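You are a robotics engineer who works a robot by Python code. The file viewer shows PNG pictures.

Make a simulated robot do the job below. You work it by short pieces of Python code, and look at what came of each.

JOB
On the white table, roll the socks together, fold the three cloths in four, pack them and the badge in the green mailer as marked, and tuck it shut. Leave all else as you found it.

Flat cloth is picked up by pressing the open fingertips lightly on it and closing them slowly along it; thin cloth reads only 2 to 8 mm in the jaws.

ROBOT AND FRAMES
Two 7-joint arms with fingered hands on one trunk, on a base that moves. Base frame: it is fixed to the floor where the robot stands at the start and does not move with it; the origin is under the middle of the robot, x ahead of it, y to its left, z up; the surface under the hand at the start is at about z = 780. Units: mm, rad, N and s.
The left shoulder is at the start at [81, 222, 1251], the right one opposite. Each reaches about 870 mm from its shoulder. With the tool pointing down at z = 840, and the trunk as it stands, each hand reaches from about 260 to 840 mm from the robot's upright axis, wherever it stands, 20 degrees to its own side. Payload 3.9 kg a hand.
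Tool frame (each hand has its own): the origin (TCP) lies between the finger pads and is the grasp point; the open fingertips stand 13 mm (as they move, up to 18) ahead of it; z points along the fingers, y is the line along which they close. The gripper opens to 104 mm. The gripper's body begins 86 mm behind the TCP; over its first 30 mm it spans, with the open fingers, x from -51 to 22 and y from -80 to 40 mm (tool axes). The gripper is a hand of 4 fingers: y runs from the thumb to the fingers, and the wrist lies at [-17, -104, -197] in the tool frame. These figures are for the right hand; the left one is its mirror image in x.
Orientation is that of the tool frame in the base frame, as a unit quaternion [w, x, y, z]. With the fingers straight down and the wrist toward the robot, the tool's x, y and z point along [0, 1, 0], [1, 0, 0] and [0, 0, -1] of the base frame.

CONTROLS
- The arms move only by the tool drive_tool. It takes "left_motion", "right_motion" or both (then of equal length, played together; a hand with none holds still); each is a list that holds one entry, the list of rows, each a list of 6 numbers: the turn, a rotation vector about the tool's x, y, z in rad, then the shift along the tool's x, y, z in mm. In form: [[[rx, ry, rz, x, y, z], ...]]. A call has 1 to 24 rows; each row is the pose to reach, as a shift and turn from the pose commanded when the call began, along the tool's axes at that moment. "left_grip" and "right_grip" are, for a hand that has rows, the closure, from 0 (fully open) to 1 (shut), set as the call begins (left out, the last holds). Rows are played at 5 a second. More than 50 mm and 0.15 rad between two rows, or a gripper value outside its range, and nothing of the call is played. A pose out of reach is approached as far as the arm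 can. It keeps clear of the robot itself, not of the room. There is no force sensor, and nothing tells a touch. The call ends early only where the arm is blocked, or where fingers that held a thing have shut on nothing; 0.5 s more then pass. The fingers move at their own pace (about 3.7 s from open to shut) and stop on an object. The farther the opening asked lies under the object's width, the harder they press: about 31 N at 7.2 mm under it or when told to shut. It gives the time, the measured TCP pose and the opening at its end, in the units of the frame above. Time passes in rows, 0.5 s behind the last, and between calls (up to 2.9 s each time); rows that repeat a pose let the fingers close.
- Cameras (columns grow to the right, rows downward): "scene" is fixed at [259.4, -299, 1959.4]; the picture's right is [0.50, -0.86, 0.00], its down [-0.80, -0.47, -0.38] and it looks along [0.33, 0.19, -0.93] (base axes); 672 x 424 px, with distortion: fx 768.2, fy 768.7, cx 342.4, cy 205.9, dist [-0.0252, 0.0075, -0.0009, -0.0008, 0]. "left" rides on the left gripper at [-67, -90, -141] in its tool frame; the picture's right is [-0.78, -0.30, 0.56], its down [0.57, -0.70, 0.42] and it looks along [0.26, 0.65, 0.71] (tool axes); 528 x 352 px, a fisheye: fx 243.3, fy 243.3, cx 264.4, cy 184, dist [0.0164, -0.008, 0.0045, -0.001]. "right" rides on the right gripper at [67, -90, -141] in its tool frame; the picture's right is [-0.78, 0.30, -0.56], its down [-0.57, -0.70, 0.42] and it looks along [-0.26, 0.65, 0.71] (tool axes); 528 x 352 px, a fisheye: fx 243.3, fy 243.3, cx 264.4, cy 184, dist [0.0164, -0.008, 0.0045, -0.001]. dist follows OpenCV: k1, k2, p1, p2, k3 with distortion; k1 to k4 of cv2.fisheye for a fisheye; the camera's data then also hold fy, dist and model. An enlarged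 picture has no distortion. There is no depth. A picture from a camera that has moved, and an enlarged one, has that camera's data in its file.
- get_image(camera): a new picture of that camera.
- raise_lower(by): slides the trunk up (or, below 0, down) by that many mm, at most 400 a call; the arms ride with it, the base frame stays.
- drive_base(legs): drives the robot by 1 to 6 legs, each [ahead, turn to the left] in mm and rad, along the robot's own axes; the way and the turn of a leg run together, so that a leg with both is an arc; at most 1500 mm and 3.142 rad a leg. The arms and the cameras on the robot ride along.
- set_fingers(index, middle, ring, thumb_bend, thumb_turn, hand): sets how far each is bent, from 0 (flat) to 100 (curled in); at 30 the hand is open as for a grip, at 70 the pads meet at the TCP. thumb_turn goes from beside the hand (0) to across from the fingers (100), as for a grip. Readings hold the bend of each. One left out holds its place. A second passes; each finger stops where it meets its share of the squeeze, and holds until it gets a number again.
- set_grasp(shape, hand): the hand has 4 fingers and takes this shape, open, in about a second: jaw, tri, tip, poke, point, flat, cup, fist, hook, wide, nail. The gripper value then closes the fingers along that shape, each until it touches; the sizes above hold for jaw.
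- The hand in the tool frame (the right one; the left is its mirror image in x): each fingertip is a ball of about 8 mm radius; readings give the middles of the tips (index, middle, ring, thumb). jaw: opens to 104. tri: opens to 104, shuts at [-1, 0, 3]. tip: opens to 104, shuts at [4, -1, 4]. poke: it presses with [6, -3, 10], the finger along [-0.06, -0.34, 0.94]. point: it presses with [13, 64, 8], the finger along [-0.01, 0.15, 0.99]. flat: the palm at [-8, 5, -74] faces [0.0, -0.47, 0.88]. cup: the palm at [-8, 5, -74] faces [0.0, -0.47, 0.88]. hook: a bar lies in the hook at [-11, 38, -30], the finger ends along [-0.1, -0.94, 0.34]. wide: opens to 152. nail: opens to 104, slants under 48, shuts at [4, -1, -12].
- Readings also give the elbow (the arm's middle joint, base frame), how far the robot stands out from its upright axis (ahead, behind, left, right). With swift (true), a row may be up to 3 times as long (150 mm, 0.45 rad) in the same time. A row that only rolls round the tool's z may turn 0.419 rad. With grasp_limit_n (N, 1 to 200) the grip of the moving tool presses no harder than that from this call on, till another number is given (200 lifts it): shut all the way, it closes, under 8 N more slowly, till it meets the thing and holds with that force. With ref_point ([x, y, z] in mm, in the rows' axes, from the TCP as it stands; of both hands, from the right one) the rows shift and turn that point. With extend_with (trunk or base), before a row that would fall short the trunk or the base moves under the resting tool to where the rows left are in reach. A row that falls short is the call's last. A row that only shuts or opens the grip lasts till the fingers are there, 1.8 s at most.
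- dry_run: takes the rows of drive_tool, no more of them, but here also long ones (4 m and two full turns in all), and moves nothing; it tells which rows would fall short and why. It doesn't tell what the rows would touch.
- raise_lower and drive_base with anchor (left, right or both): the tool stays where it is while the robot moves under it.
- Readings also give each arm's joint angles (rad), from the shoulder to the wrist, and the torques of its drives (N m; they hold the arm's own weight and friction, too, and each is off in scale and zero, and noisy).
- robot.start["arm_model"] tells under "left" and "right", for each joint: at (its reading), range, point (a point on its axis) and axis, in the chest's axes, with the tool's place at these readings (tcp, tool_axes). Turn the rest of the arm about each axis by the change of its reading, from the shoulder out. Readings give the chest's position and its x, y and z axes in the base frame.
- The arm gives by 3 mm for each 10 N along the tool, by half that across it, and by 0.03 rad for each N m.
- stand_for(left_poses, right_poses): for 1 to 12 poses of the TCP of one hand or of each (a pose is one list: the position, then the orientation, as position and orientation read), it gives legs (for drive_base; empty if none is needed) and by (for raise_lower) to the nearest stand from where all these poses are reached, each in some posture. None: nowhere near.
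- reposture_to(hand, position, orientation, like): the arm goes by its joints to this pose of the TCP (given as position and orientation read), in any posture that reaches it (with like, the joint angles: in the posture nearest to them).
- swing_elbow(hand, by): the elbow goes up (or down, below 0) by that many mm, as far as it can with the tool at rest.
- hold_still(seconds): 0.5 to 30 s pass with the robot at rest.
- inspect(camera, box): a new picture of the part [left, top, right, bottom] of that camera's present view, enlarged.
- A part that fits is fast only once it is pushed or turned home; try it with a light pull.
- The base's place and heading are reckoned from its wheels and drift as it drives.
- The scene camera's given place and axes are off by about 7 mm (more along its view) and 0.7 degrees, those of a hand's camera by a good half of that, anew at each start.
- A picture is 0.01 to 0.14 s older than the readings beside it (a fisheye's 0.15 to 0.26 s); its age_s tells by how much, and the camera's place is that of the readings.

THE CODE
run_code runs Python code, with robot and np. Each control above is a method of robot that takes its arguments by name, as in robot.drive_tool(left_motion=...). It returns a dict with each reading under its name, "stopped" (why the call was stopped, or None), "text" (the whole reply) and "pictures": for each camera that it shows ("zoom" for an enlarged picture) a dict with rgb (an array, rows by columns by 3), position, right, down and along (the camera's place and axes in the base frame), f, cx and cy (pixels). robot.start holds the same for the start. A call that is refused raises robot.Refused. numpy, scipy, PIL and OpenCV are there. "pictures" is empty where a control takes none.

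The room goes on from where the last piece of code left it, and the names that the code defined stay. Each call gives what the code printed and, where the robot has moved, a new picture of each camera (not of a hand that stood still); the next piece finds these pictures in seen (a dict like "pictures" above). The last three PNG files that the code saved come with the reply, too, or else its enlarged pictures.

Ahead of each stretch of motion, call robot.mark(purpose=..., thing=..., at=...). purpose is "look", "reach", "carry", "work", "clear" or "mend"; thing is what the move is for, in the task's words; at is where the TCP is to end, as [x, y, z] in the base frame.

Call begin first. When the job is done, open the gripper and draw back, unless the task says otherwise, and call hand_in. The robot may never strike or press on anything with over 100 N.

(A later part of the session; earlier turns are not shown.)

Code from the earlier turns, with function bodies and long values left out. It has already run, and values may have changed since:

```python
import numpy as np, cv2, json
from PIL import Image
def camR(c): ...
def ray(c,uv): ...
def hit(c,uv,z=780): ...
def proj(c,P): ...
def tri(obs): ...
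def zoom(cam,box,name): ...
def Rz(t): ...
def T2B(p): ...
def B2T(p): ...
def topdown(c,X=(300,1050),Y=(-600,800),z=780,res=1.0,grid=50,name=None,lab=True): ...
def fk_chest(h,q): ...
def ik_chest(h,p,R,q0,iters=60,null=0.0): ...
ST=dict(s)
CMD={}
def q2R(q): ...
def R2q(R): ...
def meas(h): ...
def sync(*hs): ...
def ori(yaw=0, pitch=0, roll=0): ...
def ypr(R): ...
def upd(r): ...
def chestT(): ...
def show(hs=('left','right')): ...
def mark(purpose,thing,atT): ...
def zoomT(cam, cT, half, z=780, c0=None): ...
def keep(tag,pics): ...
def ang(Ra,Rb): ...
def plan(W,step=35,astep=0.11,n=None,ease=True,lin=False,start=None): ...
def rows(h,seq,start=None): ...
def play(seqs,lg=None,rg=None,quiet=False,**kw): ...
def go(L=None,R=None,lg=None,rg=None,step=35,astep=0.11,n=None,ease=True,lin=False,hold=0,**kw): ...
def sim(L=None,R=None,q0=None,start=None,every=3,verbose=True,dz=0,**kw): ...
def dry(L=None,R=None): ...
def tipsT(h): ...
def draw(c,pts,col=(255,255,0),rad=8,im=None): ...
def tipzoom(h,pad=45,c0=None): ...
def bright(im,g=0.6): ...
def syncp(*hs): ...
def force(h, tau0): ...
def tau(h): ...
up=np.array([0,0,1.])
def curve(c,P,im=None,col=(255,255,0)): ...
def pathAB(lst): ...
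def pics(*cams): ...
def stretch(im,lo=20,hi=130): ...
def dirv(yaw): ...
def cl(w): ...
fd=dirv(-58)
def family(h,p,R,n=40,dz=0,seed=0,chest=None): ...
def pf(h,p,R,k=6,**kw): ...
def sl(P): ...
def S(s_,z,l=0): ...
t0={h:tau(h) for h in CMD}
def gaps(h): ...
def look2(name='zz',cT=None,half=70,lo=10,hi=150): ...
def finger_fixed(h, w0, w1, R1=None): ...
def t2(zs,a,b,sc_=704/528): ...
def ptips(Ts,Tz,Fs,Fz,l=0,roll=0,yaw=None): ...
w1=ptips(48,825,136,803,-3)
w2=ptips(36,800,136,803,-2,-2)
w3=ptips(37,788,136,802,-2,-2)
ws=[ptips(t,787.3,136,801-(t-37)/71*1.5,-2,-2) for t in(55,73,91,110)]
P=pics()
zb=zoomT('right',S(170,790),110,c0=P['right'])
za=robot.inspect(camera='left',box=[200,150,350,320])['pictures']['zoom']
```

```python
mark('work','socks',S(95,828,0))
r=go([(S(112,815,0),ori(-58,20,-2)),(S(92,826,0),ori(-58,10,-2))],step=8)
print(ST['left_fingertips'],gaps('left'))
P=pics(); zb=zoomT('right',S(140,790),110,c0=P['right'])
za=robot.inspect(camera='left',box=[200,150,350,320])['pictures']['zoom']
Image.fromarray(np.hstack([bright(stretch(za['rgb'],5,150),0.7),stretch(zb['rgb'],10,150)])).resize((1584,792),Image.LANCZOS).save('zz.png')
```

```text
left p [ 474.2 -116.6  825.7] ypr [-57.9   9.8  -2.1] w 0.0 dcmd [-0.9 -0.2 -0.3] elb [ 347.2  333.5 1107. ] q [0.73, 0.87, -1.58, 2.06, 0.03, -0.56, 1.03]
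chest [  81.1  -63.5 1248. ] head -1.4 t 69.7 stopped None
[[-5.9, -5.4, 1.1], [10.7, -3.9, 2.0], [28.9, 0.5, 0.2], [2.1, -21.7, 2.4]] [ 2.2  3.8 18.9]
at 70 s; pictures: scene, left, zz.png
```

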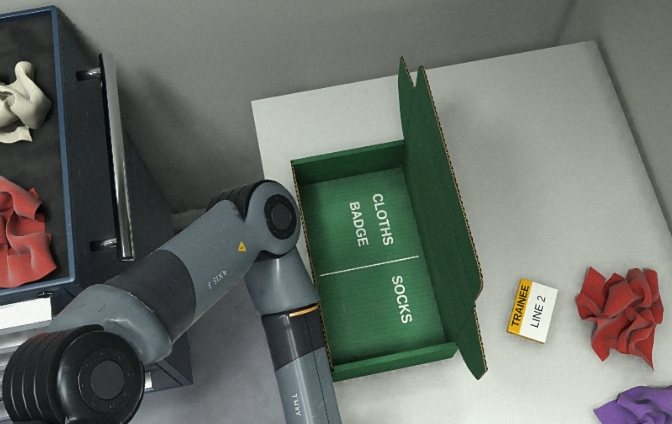

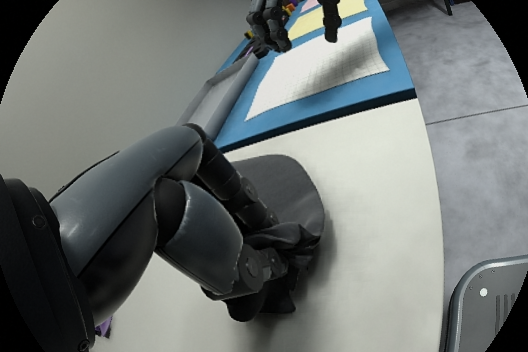

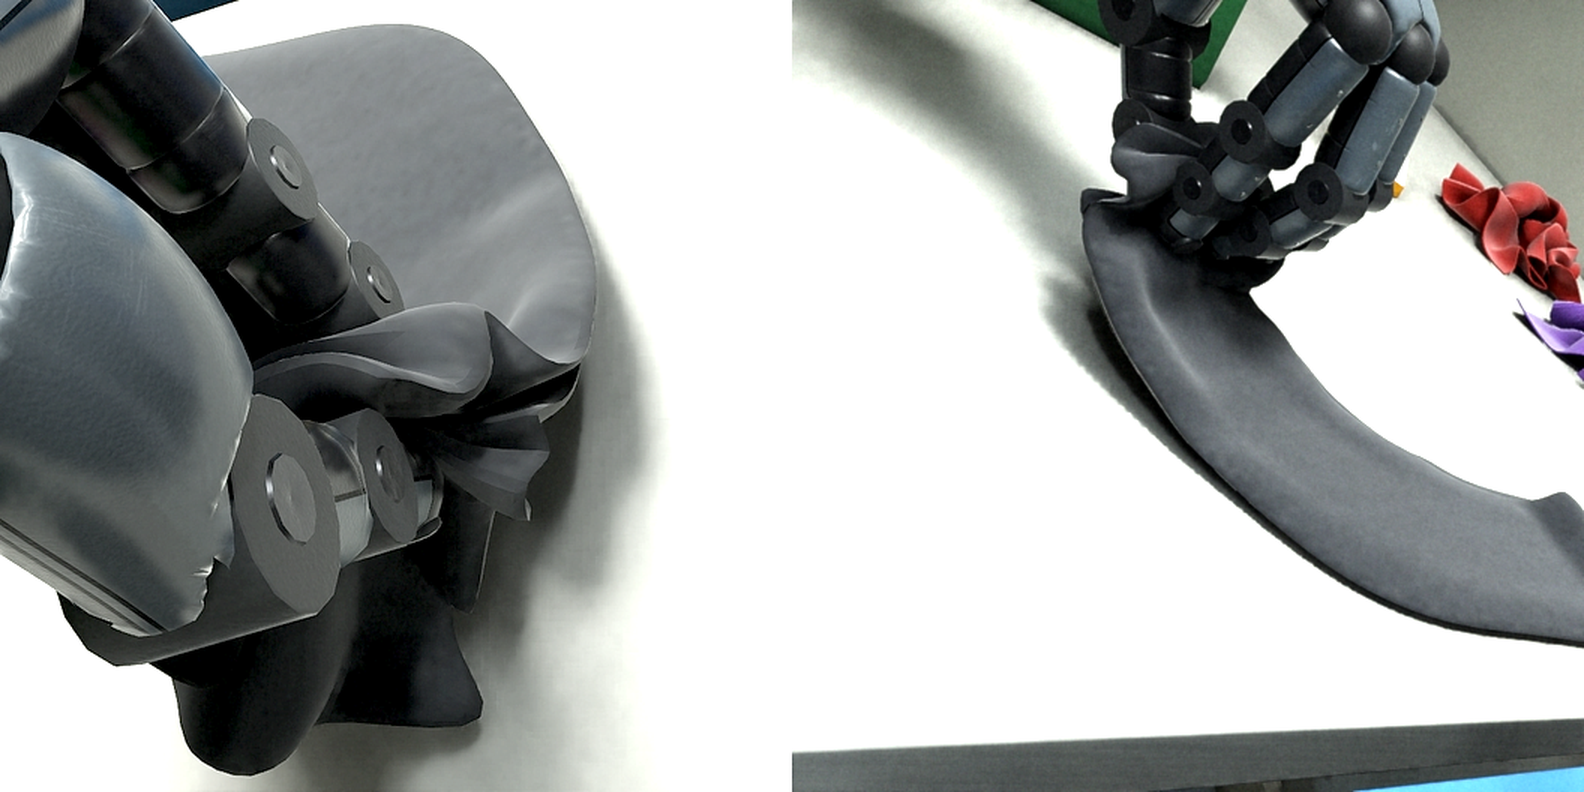

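```python
mark('work','socks',S(138,802,0))
r=go([(S(108,832,0),ori(-58,-15,-1)),(S(130,820,0),ori(-58,-38,0)),(S(140,803,0),ori(-58,-43,0))],step=9,astep=0.11)
print(sl(tipsT('left')),tipsT('left')[:,2])
zs=look2('z1',cT=S(125,795))
mark('clear','socks',S(120,825,0))
p1,R1=finger_fixed('left',-24,40,ori(-58,-40,0))
r=go([(p1+up*1,R1)],lg=cl(40),n=9,ease=False)
print(sl(tipsT('left')),tipsT('left')[:,2])
zs=look2('z2',cT=S(125,795))
```

```text
left p [ 499.7 -157.8  802.4] ypr [-58.1 -43.3  -0.4] w 0.0 dcmd [-0.8 -0.7 -0.6] elb [ 446.3  106.  1166.1] q [1.3, 0.17, -1.68, 1.36, 1.4, -1.24, 0.51]
chest [  81.3  -63.7 1246.9] head -1.4 t 72.3 stopped None
[[135.3  -8. ]
 [135.9  10.1]
 [140.3  27.8]
 [123.1   1.9]] [807.2 805.  801.8 815.8]
left p [ 486.9 -136.7  824. ] ypr [-58.  -40.5  -0.2] w 39.6 dcmd [-0.6 -0.3 -0.9] elb [ 457.2  145.6 1186. ] q [1.33, 0.32, -1.69, 1.6, 1.35, -1.21, 0.61]
chest [  81.3  -63.4 1247.3] head -1.4 t 74.7 stopped None
[[133.   -9.4]
 [134.5  10.9]
 [135.8  30.8]
 [ 92.   -0.5]] [803.8 803.6 806.3 840. ]
at 75 s; pictures: scene, left, z1.png, z2.png
```

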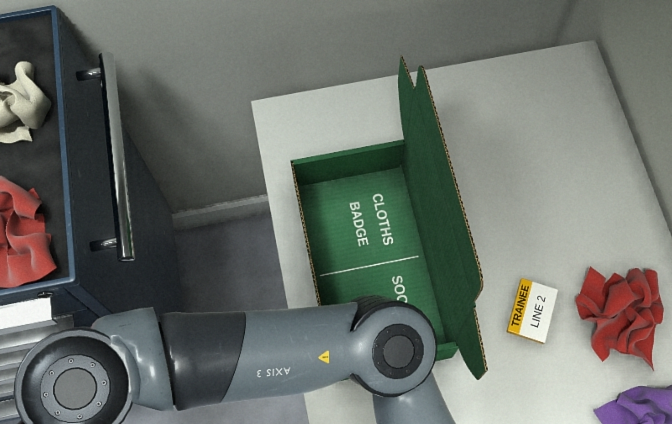

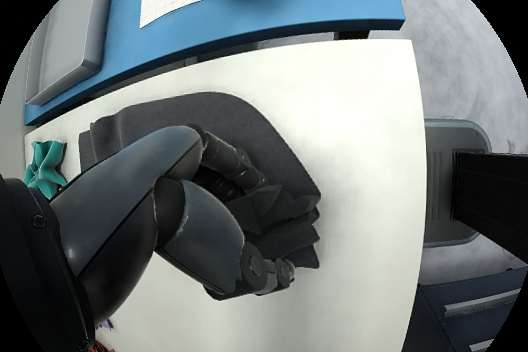

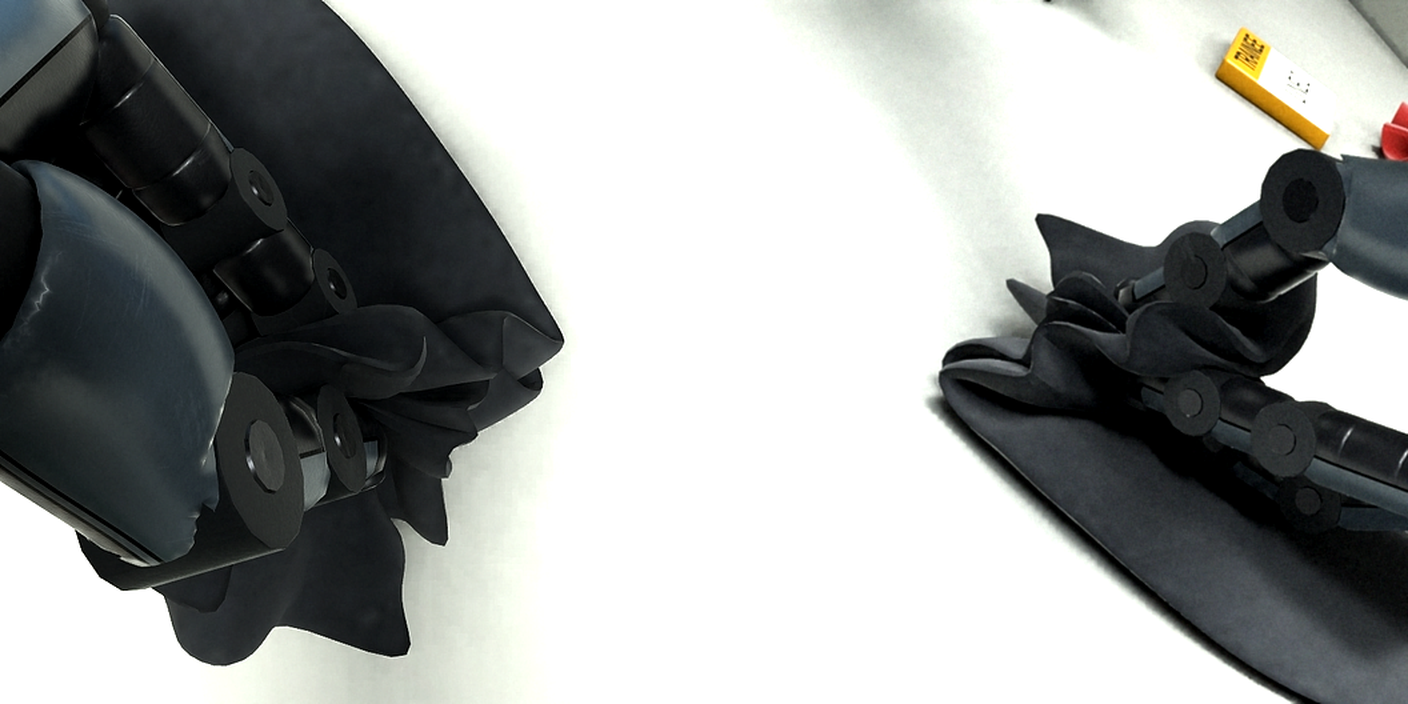

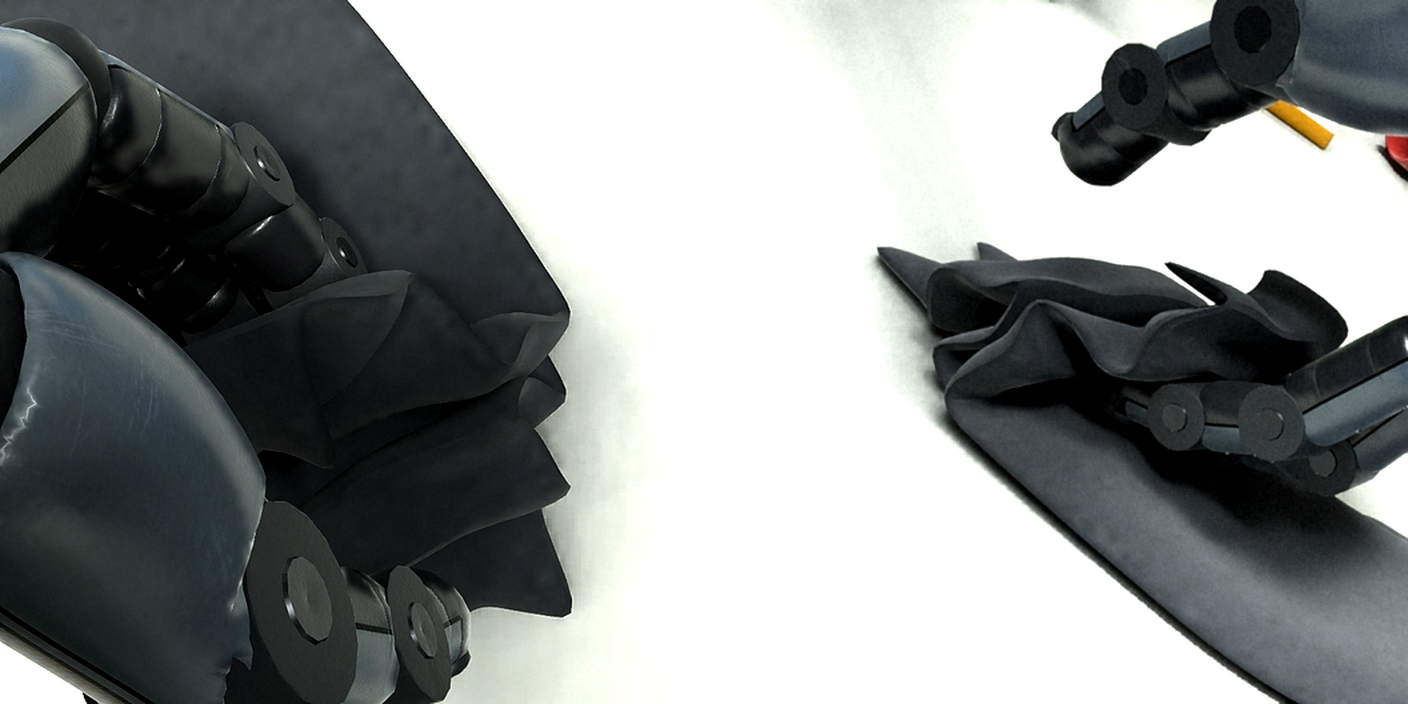

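```python
for nm,a,z in(('ear',(570,613),783),('notch',(478,607),783),('ruffle1 R',(568,488),797),('ruffle1 rear',(450,548),795),('fold lower',(566,395),790),('fold upper',(568,312),790)):
    print(nm,sl(B2T(hit(zs[0],np.array(a)*528/704,z))))
P=pics(); Image.fromarray(bright(topdown(P['left'],X=(360,800),Y=(-310,30),res=0.6,z=784,grid=50))).save('m1.png')
```

```text
ear [[52.1 -6.5]]
notch [[63.6 10.5]]
ruffle1 R [[ 80.4 -26. ]]
ruffle1 rear [[81.9  3.3]]
fold lower [[ 95.1 -35.8]]
fold upper [[109.4 -46.4]]
at 75 s; pictures: m1.png
```

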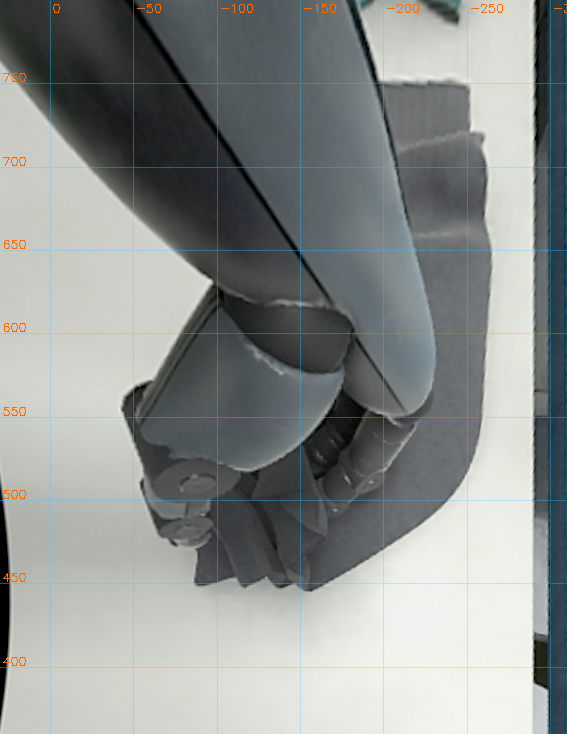

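```python
mark('mend','socks',S(76,795,6))
r=go([ptips(70,815,134,804,6,-1),ptips(68,797,134,804,6,-2),ptips(68,788.5,134,804,6,-2)],lg=cl(52),step=8,astep=0.13)
print(sl(tipsT('left')),tipsT('left')[:,2])
r=go([ptips(42,788.3,130,805,5,-2),ptips(16,788.3,126,806,4,-2)],lg=cl(96),n=9,ease=False,lin=True)
print(sl(tipsT('left')),tipsT('left')[:,2])
zs=look2('z1',cT=S(70,795),half=80)
```

```text
left p [ 483.  -120.7  801. ] ypr [-58.   13.   -1.9] w 49.2 dcmd [-1.6 -0.5  1.3] elb [ 334.5  328.7 1085.9] q [0.65, 0.83, -1.56, 1.94, -0.1, -0.46, 1.08]
chest [  80.7  -63.3 1247.3] head -1.4 t 77.0 stopped None
[[132.7  -6. ]
 [133.4  15.7]
 [132.2  36.1]
 [ 67.1   3.9]] [805.3 804.3 807.3 790.3]
left p [465.8 -96.5 800.3] ypr [-57.9   8.9  -2. ] w 87.0 dcmd [-1.3 -0.6 -0.3] elb [ 335.2  342.9 1103.1] q [0.69, 0.9, -1.61, 2.03, -0.04, -0.52, 1.06]
chest [  81.3  -63.4 1247.1] head -1.4 t 79.2 stopped None
[[125.1  -8.8]
 [125.3  14.3]
 [124.9  37.2]
 [ 20.1   3.2]] [805.8 804.3 807.5 789.9]
at 80 s; pictures: scene, left, z1.png
```

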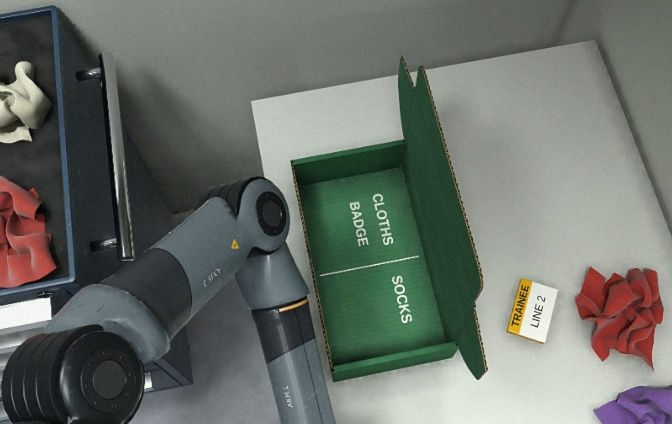

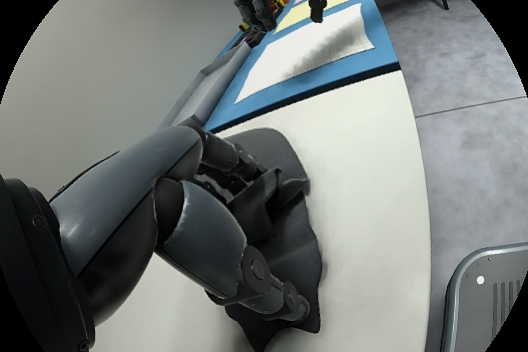

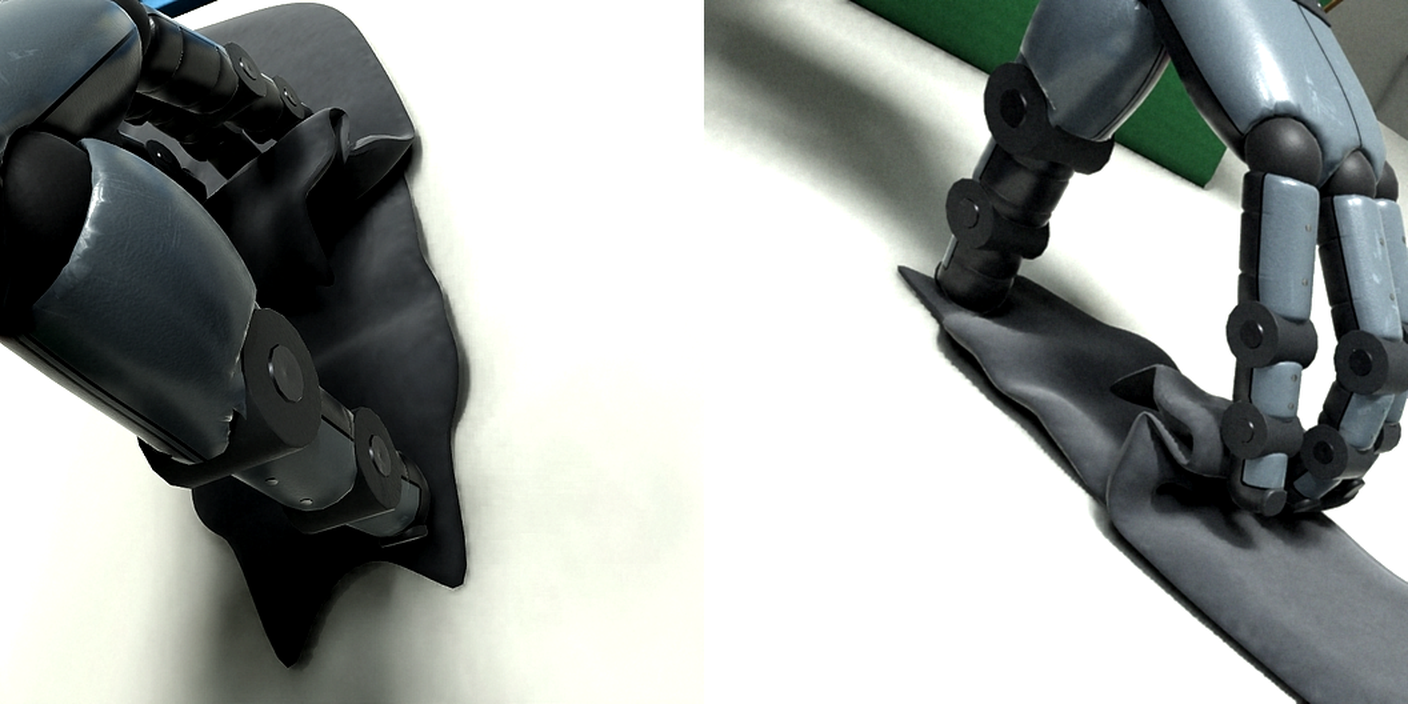

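```python
zs=look2('z1',cT=S(105,803),half=32,lo=5,hi=120)
print(B2T(zs[0]['position']),B2T(zs[1]['position']))
```

```text
[354.2 -35.9 928. ] [ 312.7 -418.9  952.3]
at 80 s; pictures: z1.png
```

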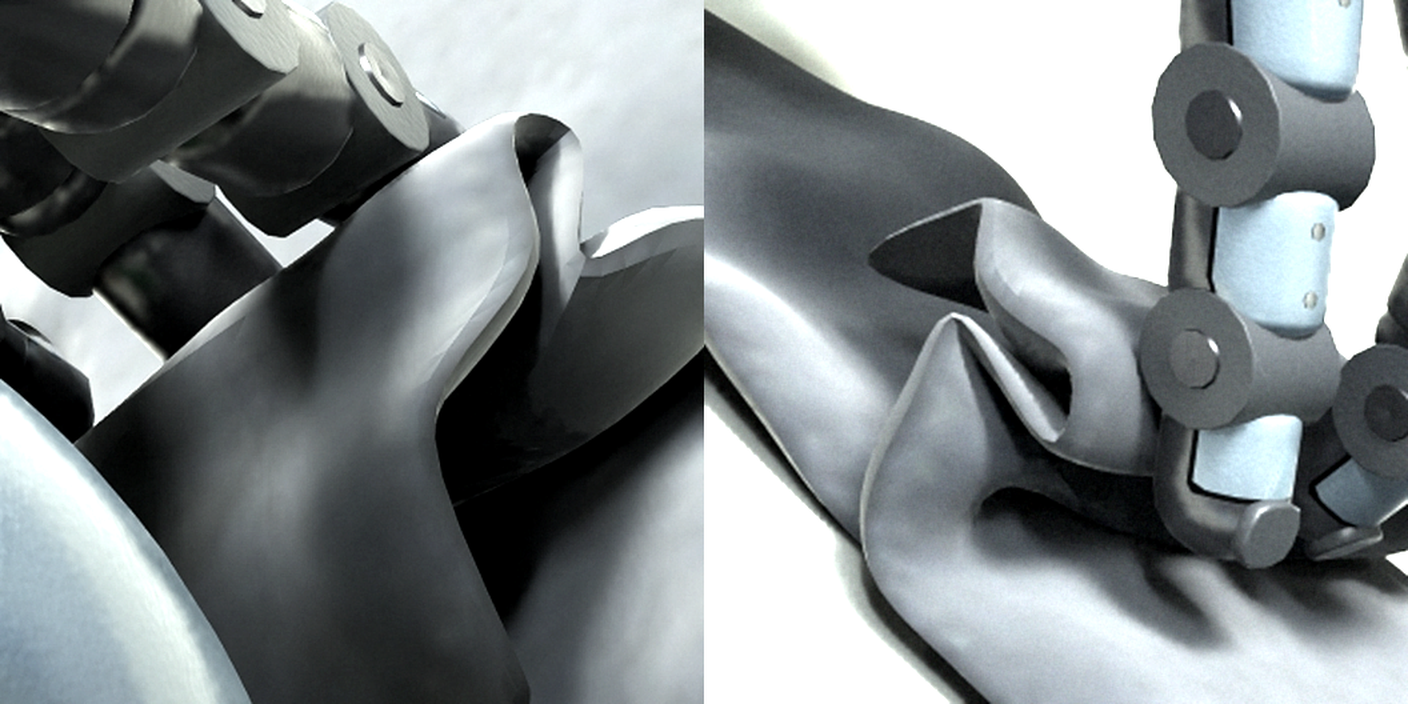

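```python
def shifted(c,uv,PT):
    d=ray(c,uv)[0]; v=T2B(PT)-np.array(c['position']); off=v-d*(v@d); c2=dict(c); c2['position']=np.array(c['position'])+off; return c2,B2T(off)
k=528/704
zr2,off=shifted(zs[1],(np.array([1212,512])-[704,0])*k,tipsT('left')[0]); print(off)
Z=[zs[0],zr2]
for nm,a,b in(('pin',(378,75),(1192,358)),('apex R',(540,116),(1066,420)),('shoulder R',(437,408),(980,203)),('ear R',(527,700),(870,260))):
    x,e=t2(Z,a,b); print(nm,sl(x),x[2].round(1),e)
za=zoomT('left',S(85,803,5),45,z=803); Image.fromarray(stretch(za['rgb'],5,120)).resize((792,792),Image.LANCZOS).save('zz.png')
```

```text
[-4.9  4.2  1.7]
pin [[116.7 -17.6]] 821.6 [2.0, 2.0]
apex R [[112.6 -27. ]] 809.9 [1.8, 1.8]
shoulder R [[ 82.3 -10.4]] 815.3 [2.1, 2.1]
ear R [[68.2 -1.6]] 795.3 [2.2, 2.2]
at 80 s; pictures: zz.png
```

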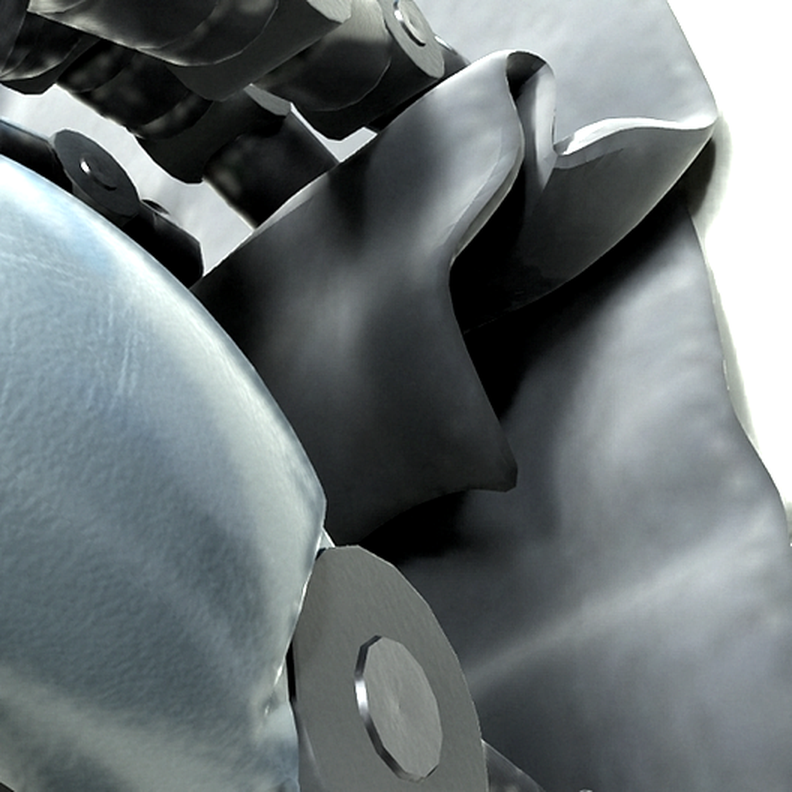

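```python
mark('reach','socks',S(82,808,9))
ws=[ptips(32,800,129,822,6,-2),ptips(46,797,120,828,9,-2),ptips(57,794,104,824,9,-2)]
print(sim(L=ws,every=2,step=8))
r=go(ws,lg=cl(40),n=9)
print(sl(tipsT('left')),tipsT('left')[:,2])
zs=look2('z1',cT=S(90,803,5),half=45,lo=5,hi=130)
```

```text
l 0 [468.8 -98.3 805.1] [0.68, 0.9, -1.59, 2.03, -0.05, -0.5, 1.06] err 0.1 0.0 elb [ 333.9  344.3 1103.2] wr [416.4  30.2 979.9]
l 2 [ 474.  -102.8  814.5] [0.63, 0.91, -1.54, 2.02, -0.12, -0.46, 1.08] err 0.0 0.0 elb [ 323.8  347.9 1097. ] wr [416.2  34.3 980.9]
l 4 [ 477.3 -102.7  815.6] [0.32, 0.87, -1.29, 1.93, -0.43, -0.23, 1.12] err 0.1 0.0 elb [ 257.8  353.5 1055.8] wr [404.4  58.6 951.6]
l 6 [ 475.7 -100.2  811.9] [0.04, 0.75, -1.03, 1.83, -0.61, 0.01, 1.05] err 0.0 0.0 elb [ 186.8  334.4 1018.3] wr [393.2  76.3 920.9]
{'left': (array([ 0. ,  0.7, -1. ,  1.8, -0.6,  0. ,  1.1]), np.float64(0.1446468567972729))}
left p [ 475.4 -100.6  811.3] ypr [-58.2  32.3  -2. ] w 38.9 dcmd [-0.3 -0.4 -0.6] elb [ 188.5  335.4 1019. ] q [0.04, 0.75, -1.04, 1.84, -0.55, 0.0, 1.0]
chest [  81.3  -63.4 1247.2] head -1.4 t 81.9 stopped None
[[103.3  -0.2]
 [104.3  19.1]
 [102.   40.5]
 [ 57.4   9.5]] [821.8 821.8 823.9 793.8]
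at 82 s; pictures: scene, left, z1.png
```

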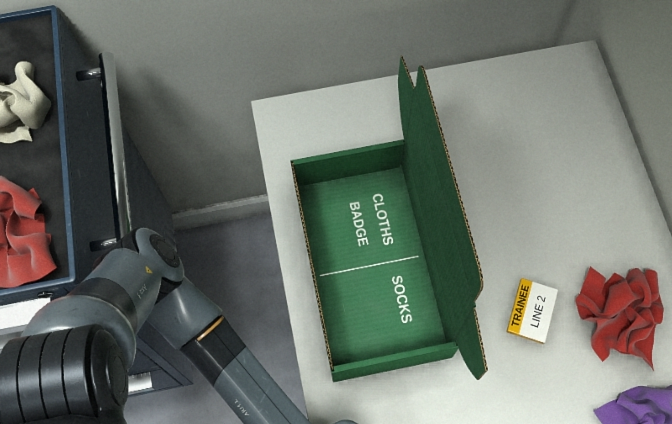

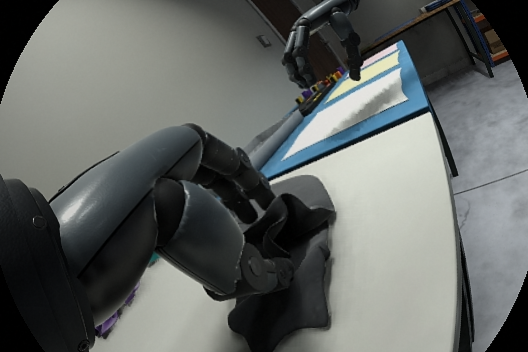

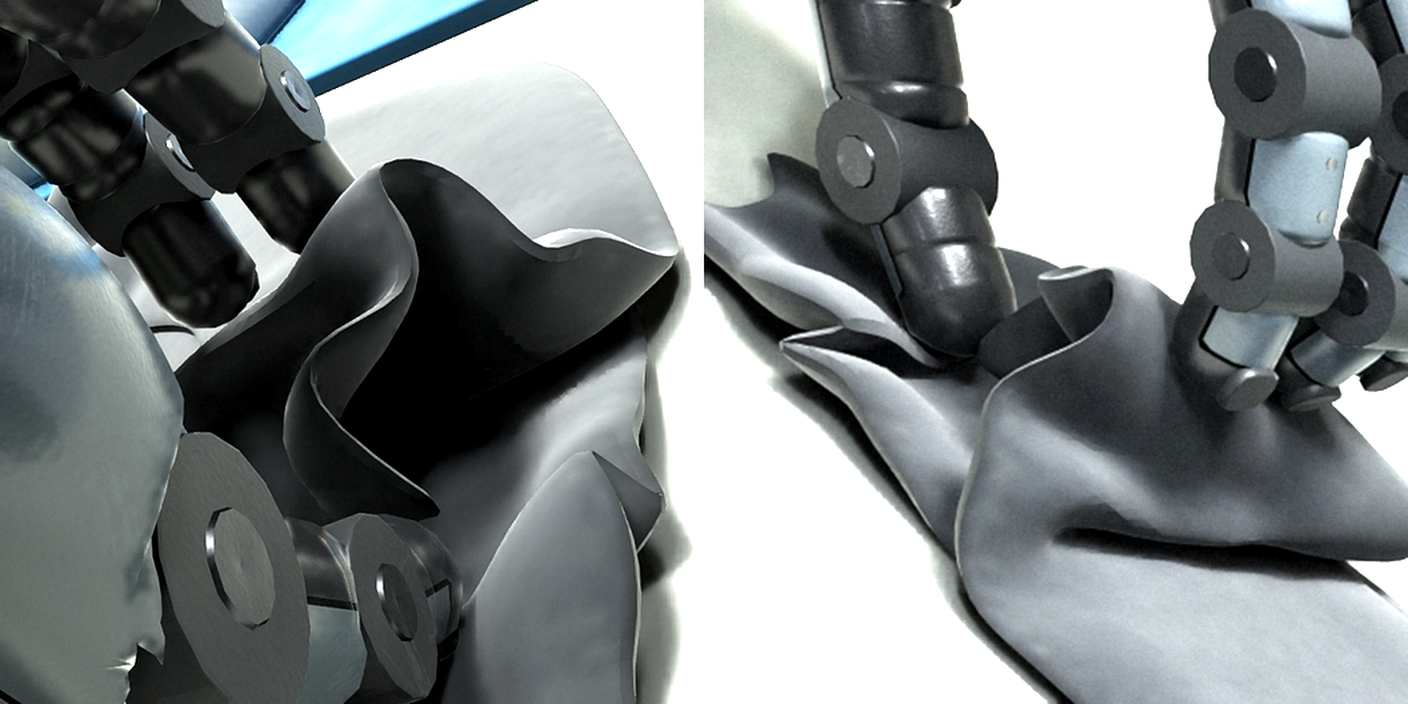

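```python
mark('mend','socks',S(66,828,6))
p,Rr=CMD['left']
r=go([(p+up*2,Rr)],lg=1,n=2,hold=6,grasp_limit_n=10)
print(sl(tipsT('left')),tipsT('left')[:,2],gaps('left'))
r=go([(S(76,826,7),ori(-58,20,-2)),(S(66,826,4),ori(-58,4,-2))],step=8)
zs=look2('z1',cT=S(65,808,5),half=55,lo=5,hi=130)
```

```text
left p [ 475.  -100.9  813.2] ypr [-58.1  32.3  -2.1] w 0.0 dcmd [-0.7 -0.7 -0.7] elb [ 189.6  336.9 1020. ] q [0.05, 0.76, -1.05, 1.85, -0.55, -0.01, 1.0]
chest [  81.2  -63.4 1247.2] head -1.4 t 85.6 stopped None
[[87.2  0.3]
 [88.5 19.1]
 [80.5 36.9]
 [73.   7.5]] [812.3 810.8 812.4 803.4] [ 2.3  4.8 15.7]
left p [463.7 -93.1 825.5] ypr [-57.6   3.9  -2.2] w 0.0 dcmd [-0.9 -0.8 -0.5] elb [ 369.7  338.2 1144.1] q [0.9, 0.93, -1.72, 2.13, 0.13, -0.61, 1.09]
chest [  80.8  -63.1 1246.6] head -1.4 t 87.3 stopped None
at 87 s; pictures: scene, left, z1.png
```

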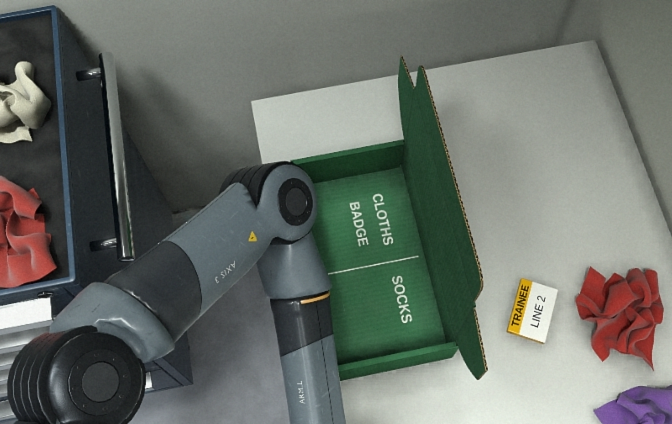

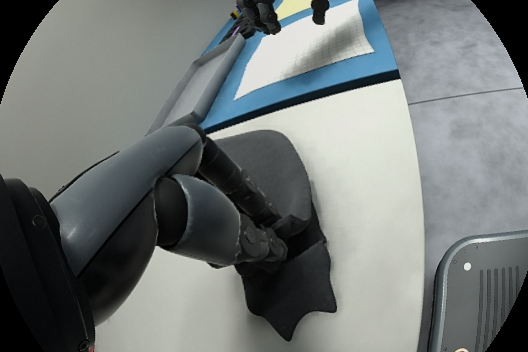

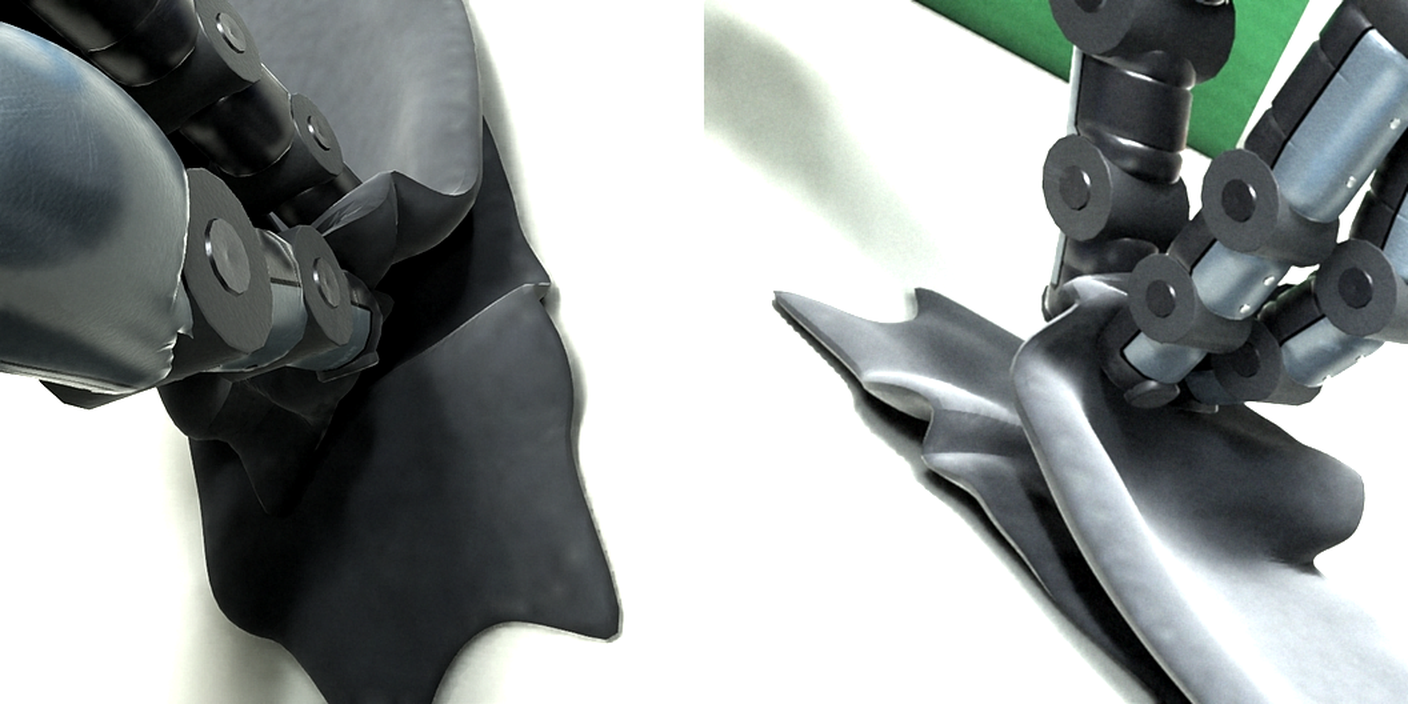

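```python
mark('mend','socks',S(30,795,-4))
r=go([(S(46,812,-4),ori(-58,2,-3)),(S(48,795,-6),ori(-58,3,-3))],step=8)
print(sl(tipsT('left')),tipsT('left')[:,2])
r=go([(S(26,794.5,-3),ori(-58,4,-3))],lg=cl(46),n=9,ease=False,hold=1)
print(sl(tipsT('left')),tipsT('left')[:,2])
r=go([(S(26,830,-3),ori(-58,-12,-3))],step=12)
zs=look2('z1',cT=S(50,785,0),half=60,lo=5,hi=130)
```

```text
left p [445.8 -83.3 798.5] ypr [-58.2   3.1  -3. ] w 0.0 dcmd [-0.8 -1.   3.5] elb [ 359.3  341.7 1130.9] q [0.84, 0.92, -1.75, 2.09, 0.05, -0.57, 1.11]
chest [  80.   -62.9 1246.6] head -1.4 t 89.1 stopped None
[[ 55.3 -15.2]
 [ 54.8   4.1]
 [ 49.5  21.5]
 [ 38.1  -6.8]] [793.8 792.3 796.5 793. ]
left p [436.6 -63.  795.6] ypr [-58.2   3.6  -3. ] w 45.6 dcmd [-0.9 -0.9  1.1] elb [ 341.4  358.9 1134. ] q [0.78, 1.0, -1.74, 2.12, -0.01, -0.54, 1.11]
chest [  80.8  -63.3 1246.5] head -1.4 t 91.3 stopped None
[[ 57.4 -13.6]
 [ 56.4   6.1]
 [ 57.3  27.7]
 [ -4.7  -4.3]] [793.6 793.1 796.1 791.4]
left p [437.1 -62.6 829.9] ypr [-57.8 -12.2  -3. ] w 45.6 dcmd [-0.5 -0.5 -0.1] elb [ 406.2  318.8 1194.1] q [1.14, 0.92, -1.85, 2.23, 0.55, -0.78, 1.0]
chest [  81.2  -63.4 1246.5] head -1.4 t 92.6 stopped None
at 93 s; pictures: scene, left, z1.png
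```

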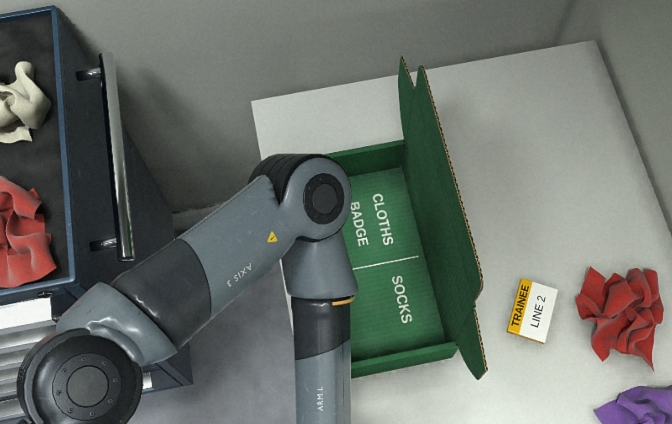

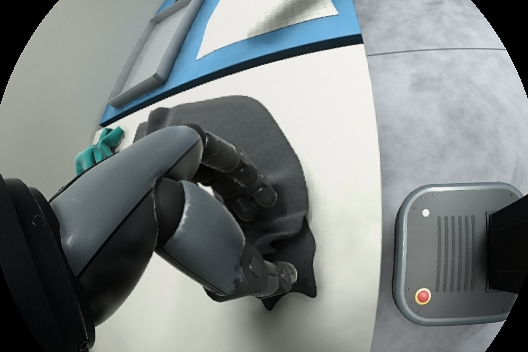

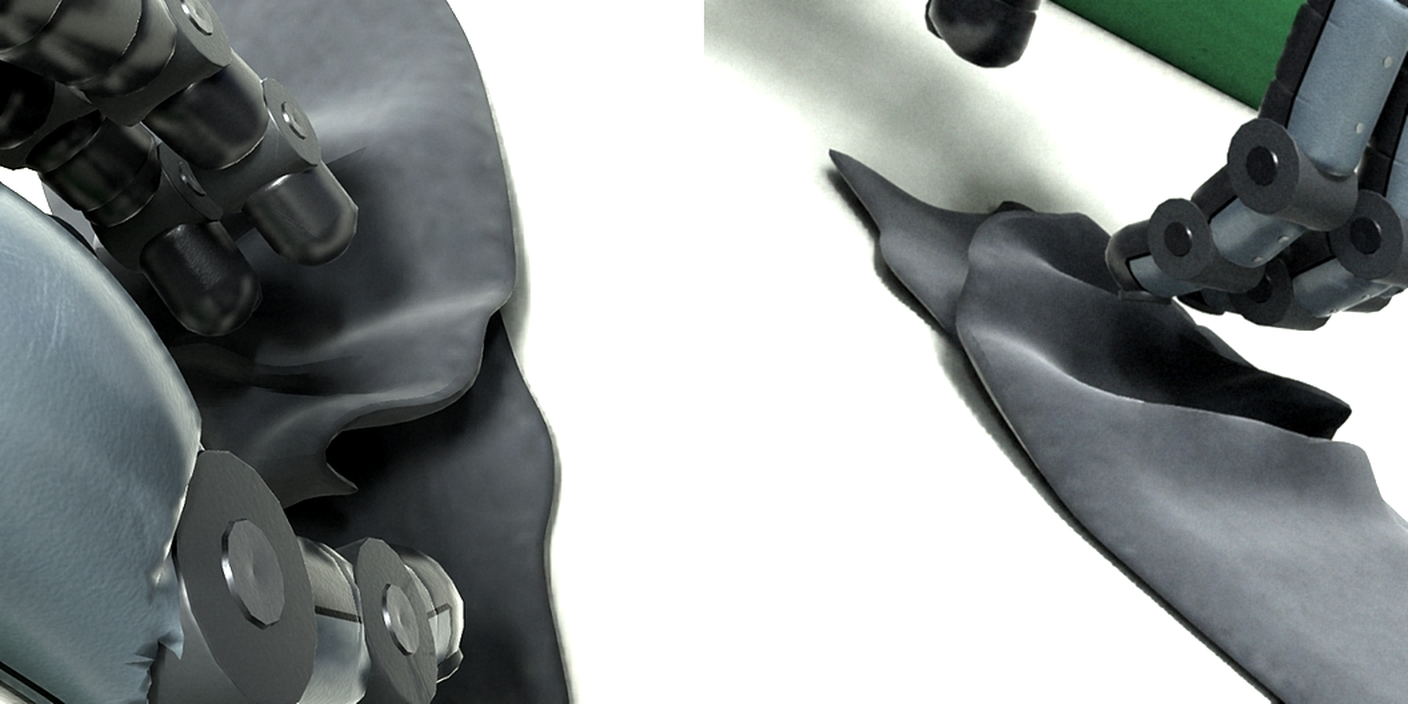

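```python
P=pics(); za=zoomT('left',S(15,785,5),55,z=785,c0=P['left'])
def gridS(c,im=None,z=784,ss=range(-40,300,20),ls=range(-60,61,20)):
    im=np.ascontiguousarray(c['rgb']).copy() if im is None else np.ascontiguousarray(im)
    for a in ss:
        for b in ls:
            uv=proj(c,T2B(S(a,z,b)))
            if 0<=uv[0]<im.shape[1] and 0<=uv[1]<im.shape[0]:
                q=(int(uv[0]),int(uv[1])); cv2.circle(im,q,2 if b else 3,(255,255,0) if b else (255,0,0),-1)
                if b==-60 or b==ls[0]: cv2.putText(im,str(a),(q[0]+4,q[1]),cv2.FONT_HERSHEY_SIMPLEX,0.4,(255,0,0),1)
    return im
Image.fromarray(gridS(za,stretch(za['rgb'],5,130))).resize((900,900),Image.LANCZOS).save('zz.png')
```

```text
at 93 s; pictures: zz.png
```

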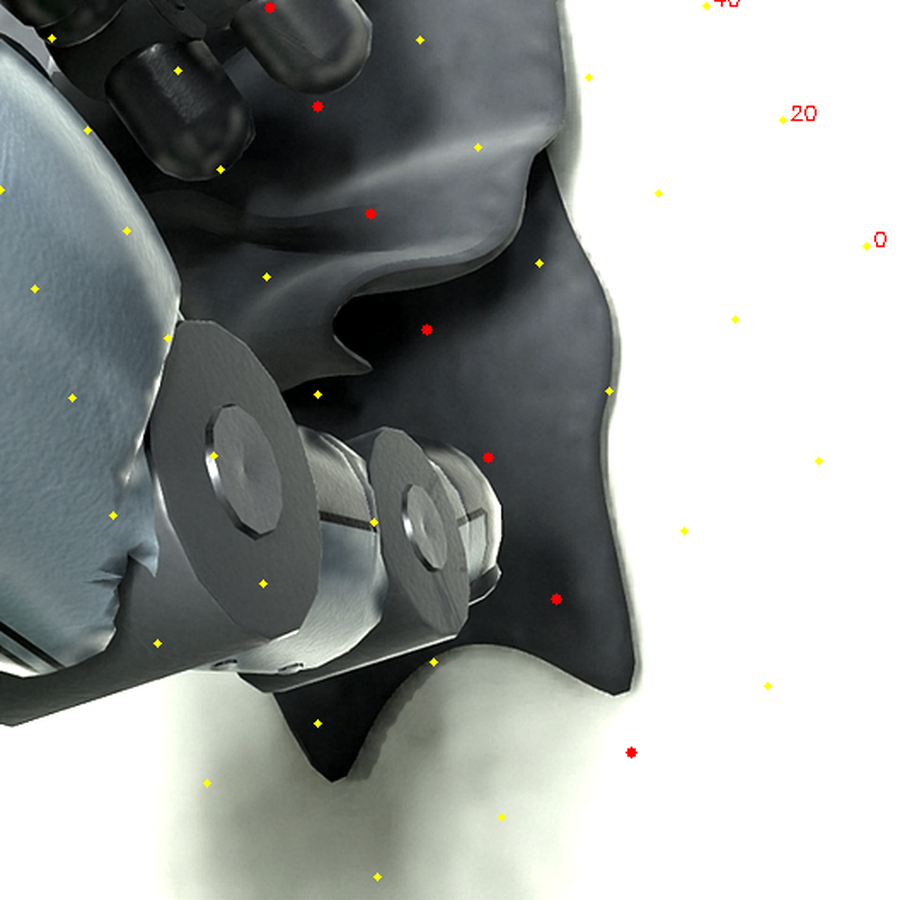

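```python
zb=zoomT('right',[540,-170,783],170,z=783,c0=P['right'])
zb2,off=shifted(zb,proj(zb,T2B(tipsT('left')[0])),tipsT('left')[0]); zb2['position']=np.array(zb['position'])+T2B([-4.9,4.2,1.7])
zc_=zoomT('left',[500,-140,783],130,z=783,c0=P['left'])
a=topdown(zc_,X=(360,800),Y=(-310,60),res=0.6,z=783,grid=50); b=topdown(zb2,X=(360,800),Y=(-310,60),res=0.6,z=783,grid=50)
Image.fromarray(bright(np.hstack([a,b]))).save('m1.png')
```

```text
at 93 s; pictures: m1.png
```

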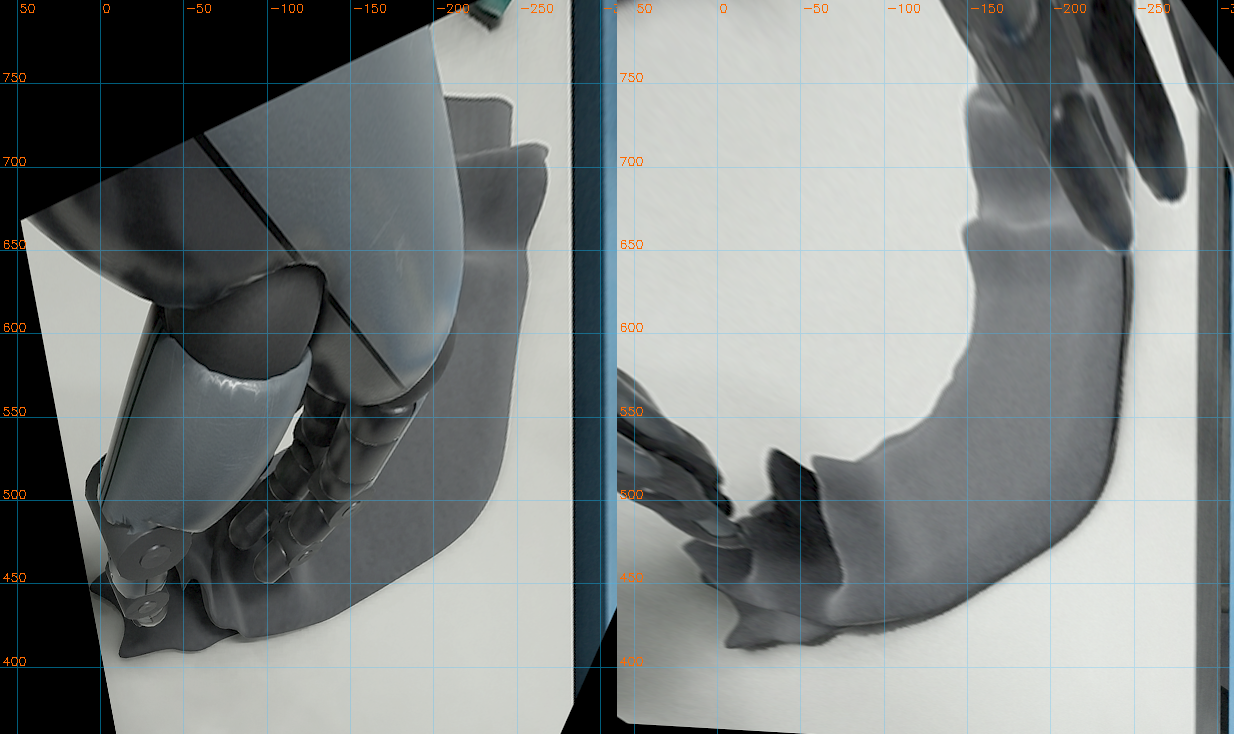

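```python
O=np.array([428,-14,0.]); fd=dirv(-65); lat=np.array([-fd[1],fd[0],0])
mark('reach','socks',S(19,792,-3))
syncp('left')
r=go([ptips(0,808,37,808,-3,-3),ptips(0,788.2,37,788.7,-3,-3)],lg=cl(21),step=8)
print(sl(tipsT('left')),tipsT('left')[:,2])
mark('work','socks',S(45,822,-3))
p,Rr=CMD['left']
r=go([(p+fd*11,Rr)],lg=1,n=4,ease=False,hold=2,grasp_limit_n=15)
print(gaps('left'))
r=go([(S(33,806,-3),ori(-65,-8,-2)),(S(48,822,-3),ori(-65,-25,-1))],step=8)
zs=look2('z1',cT=S(45,800,0),half=60,lo=5,hi=130)
```

```text
left p [433.4 -33.  794.7] ypr [-65.    0.9  -3. ] w 19.5 dcmd [ 0.2 -1.1  2.8] elb [ 347.8  369.3 1164. ] q [0.88, 1.08, -1.82, 2.15, 0.13, -0.44, 0.94]
chest [  80.5  -63.2 1246.8] head -1.4 t 94.5 stopped None
[[ 36.9 -11.6]
 [ 35.7   7.4]
 [ 37.7  27.4]
 [  0.7  -3. ]] [791.9 790.2 793.  791.2]
left p [437.6 -42.9 794.5] ypr [-65.    0.8  -3.1] w 0.0 dcmd [-0.3 -1.   2.6] elb [ 354.7  362.  1161. ] q [0.9, 1.04, -1.82, 2.13, 0.16, -0.45, 0.94]
chest [  80.6  -63.3 1246.7] head -1.4 t 96.2 stopped None
[-5.  -4.7 12. ]
left p [445.  -58.5 822. ] ypr [-65.1 -25.   -1.3] w 0.0 dcmd [-0.6  0.3  0. ] elb [ 446.8  256.3 1235.9] q [1.4, 0.74, -1.96, 2.12, 0.95, -0.81, 0.81]
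chest [  81.2  -63.2 1246.6] head -1.4 t 98.0 stopped None
at 98 s; pictures: scene, left, z1.png
```

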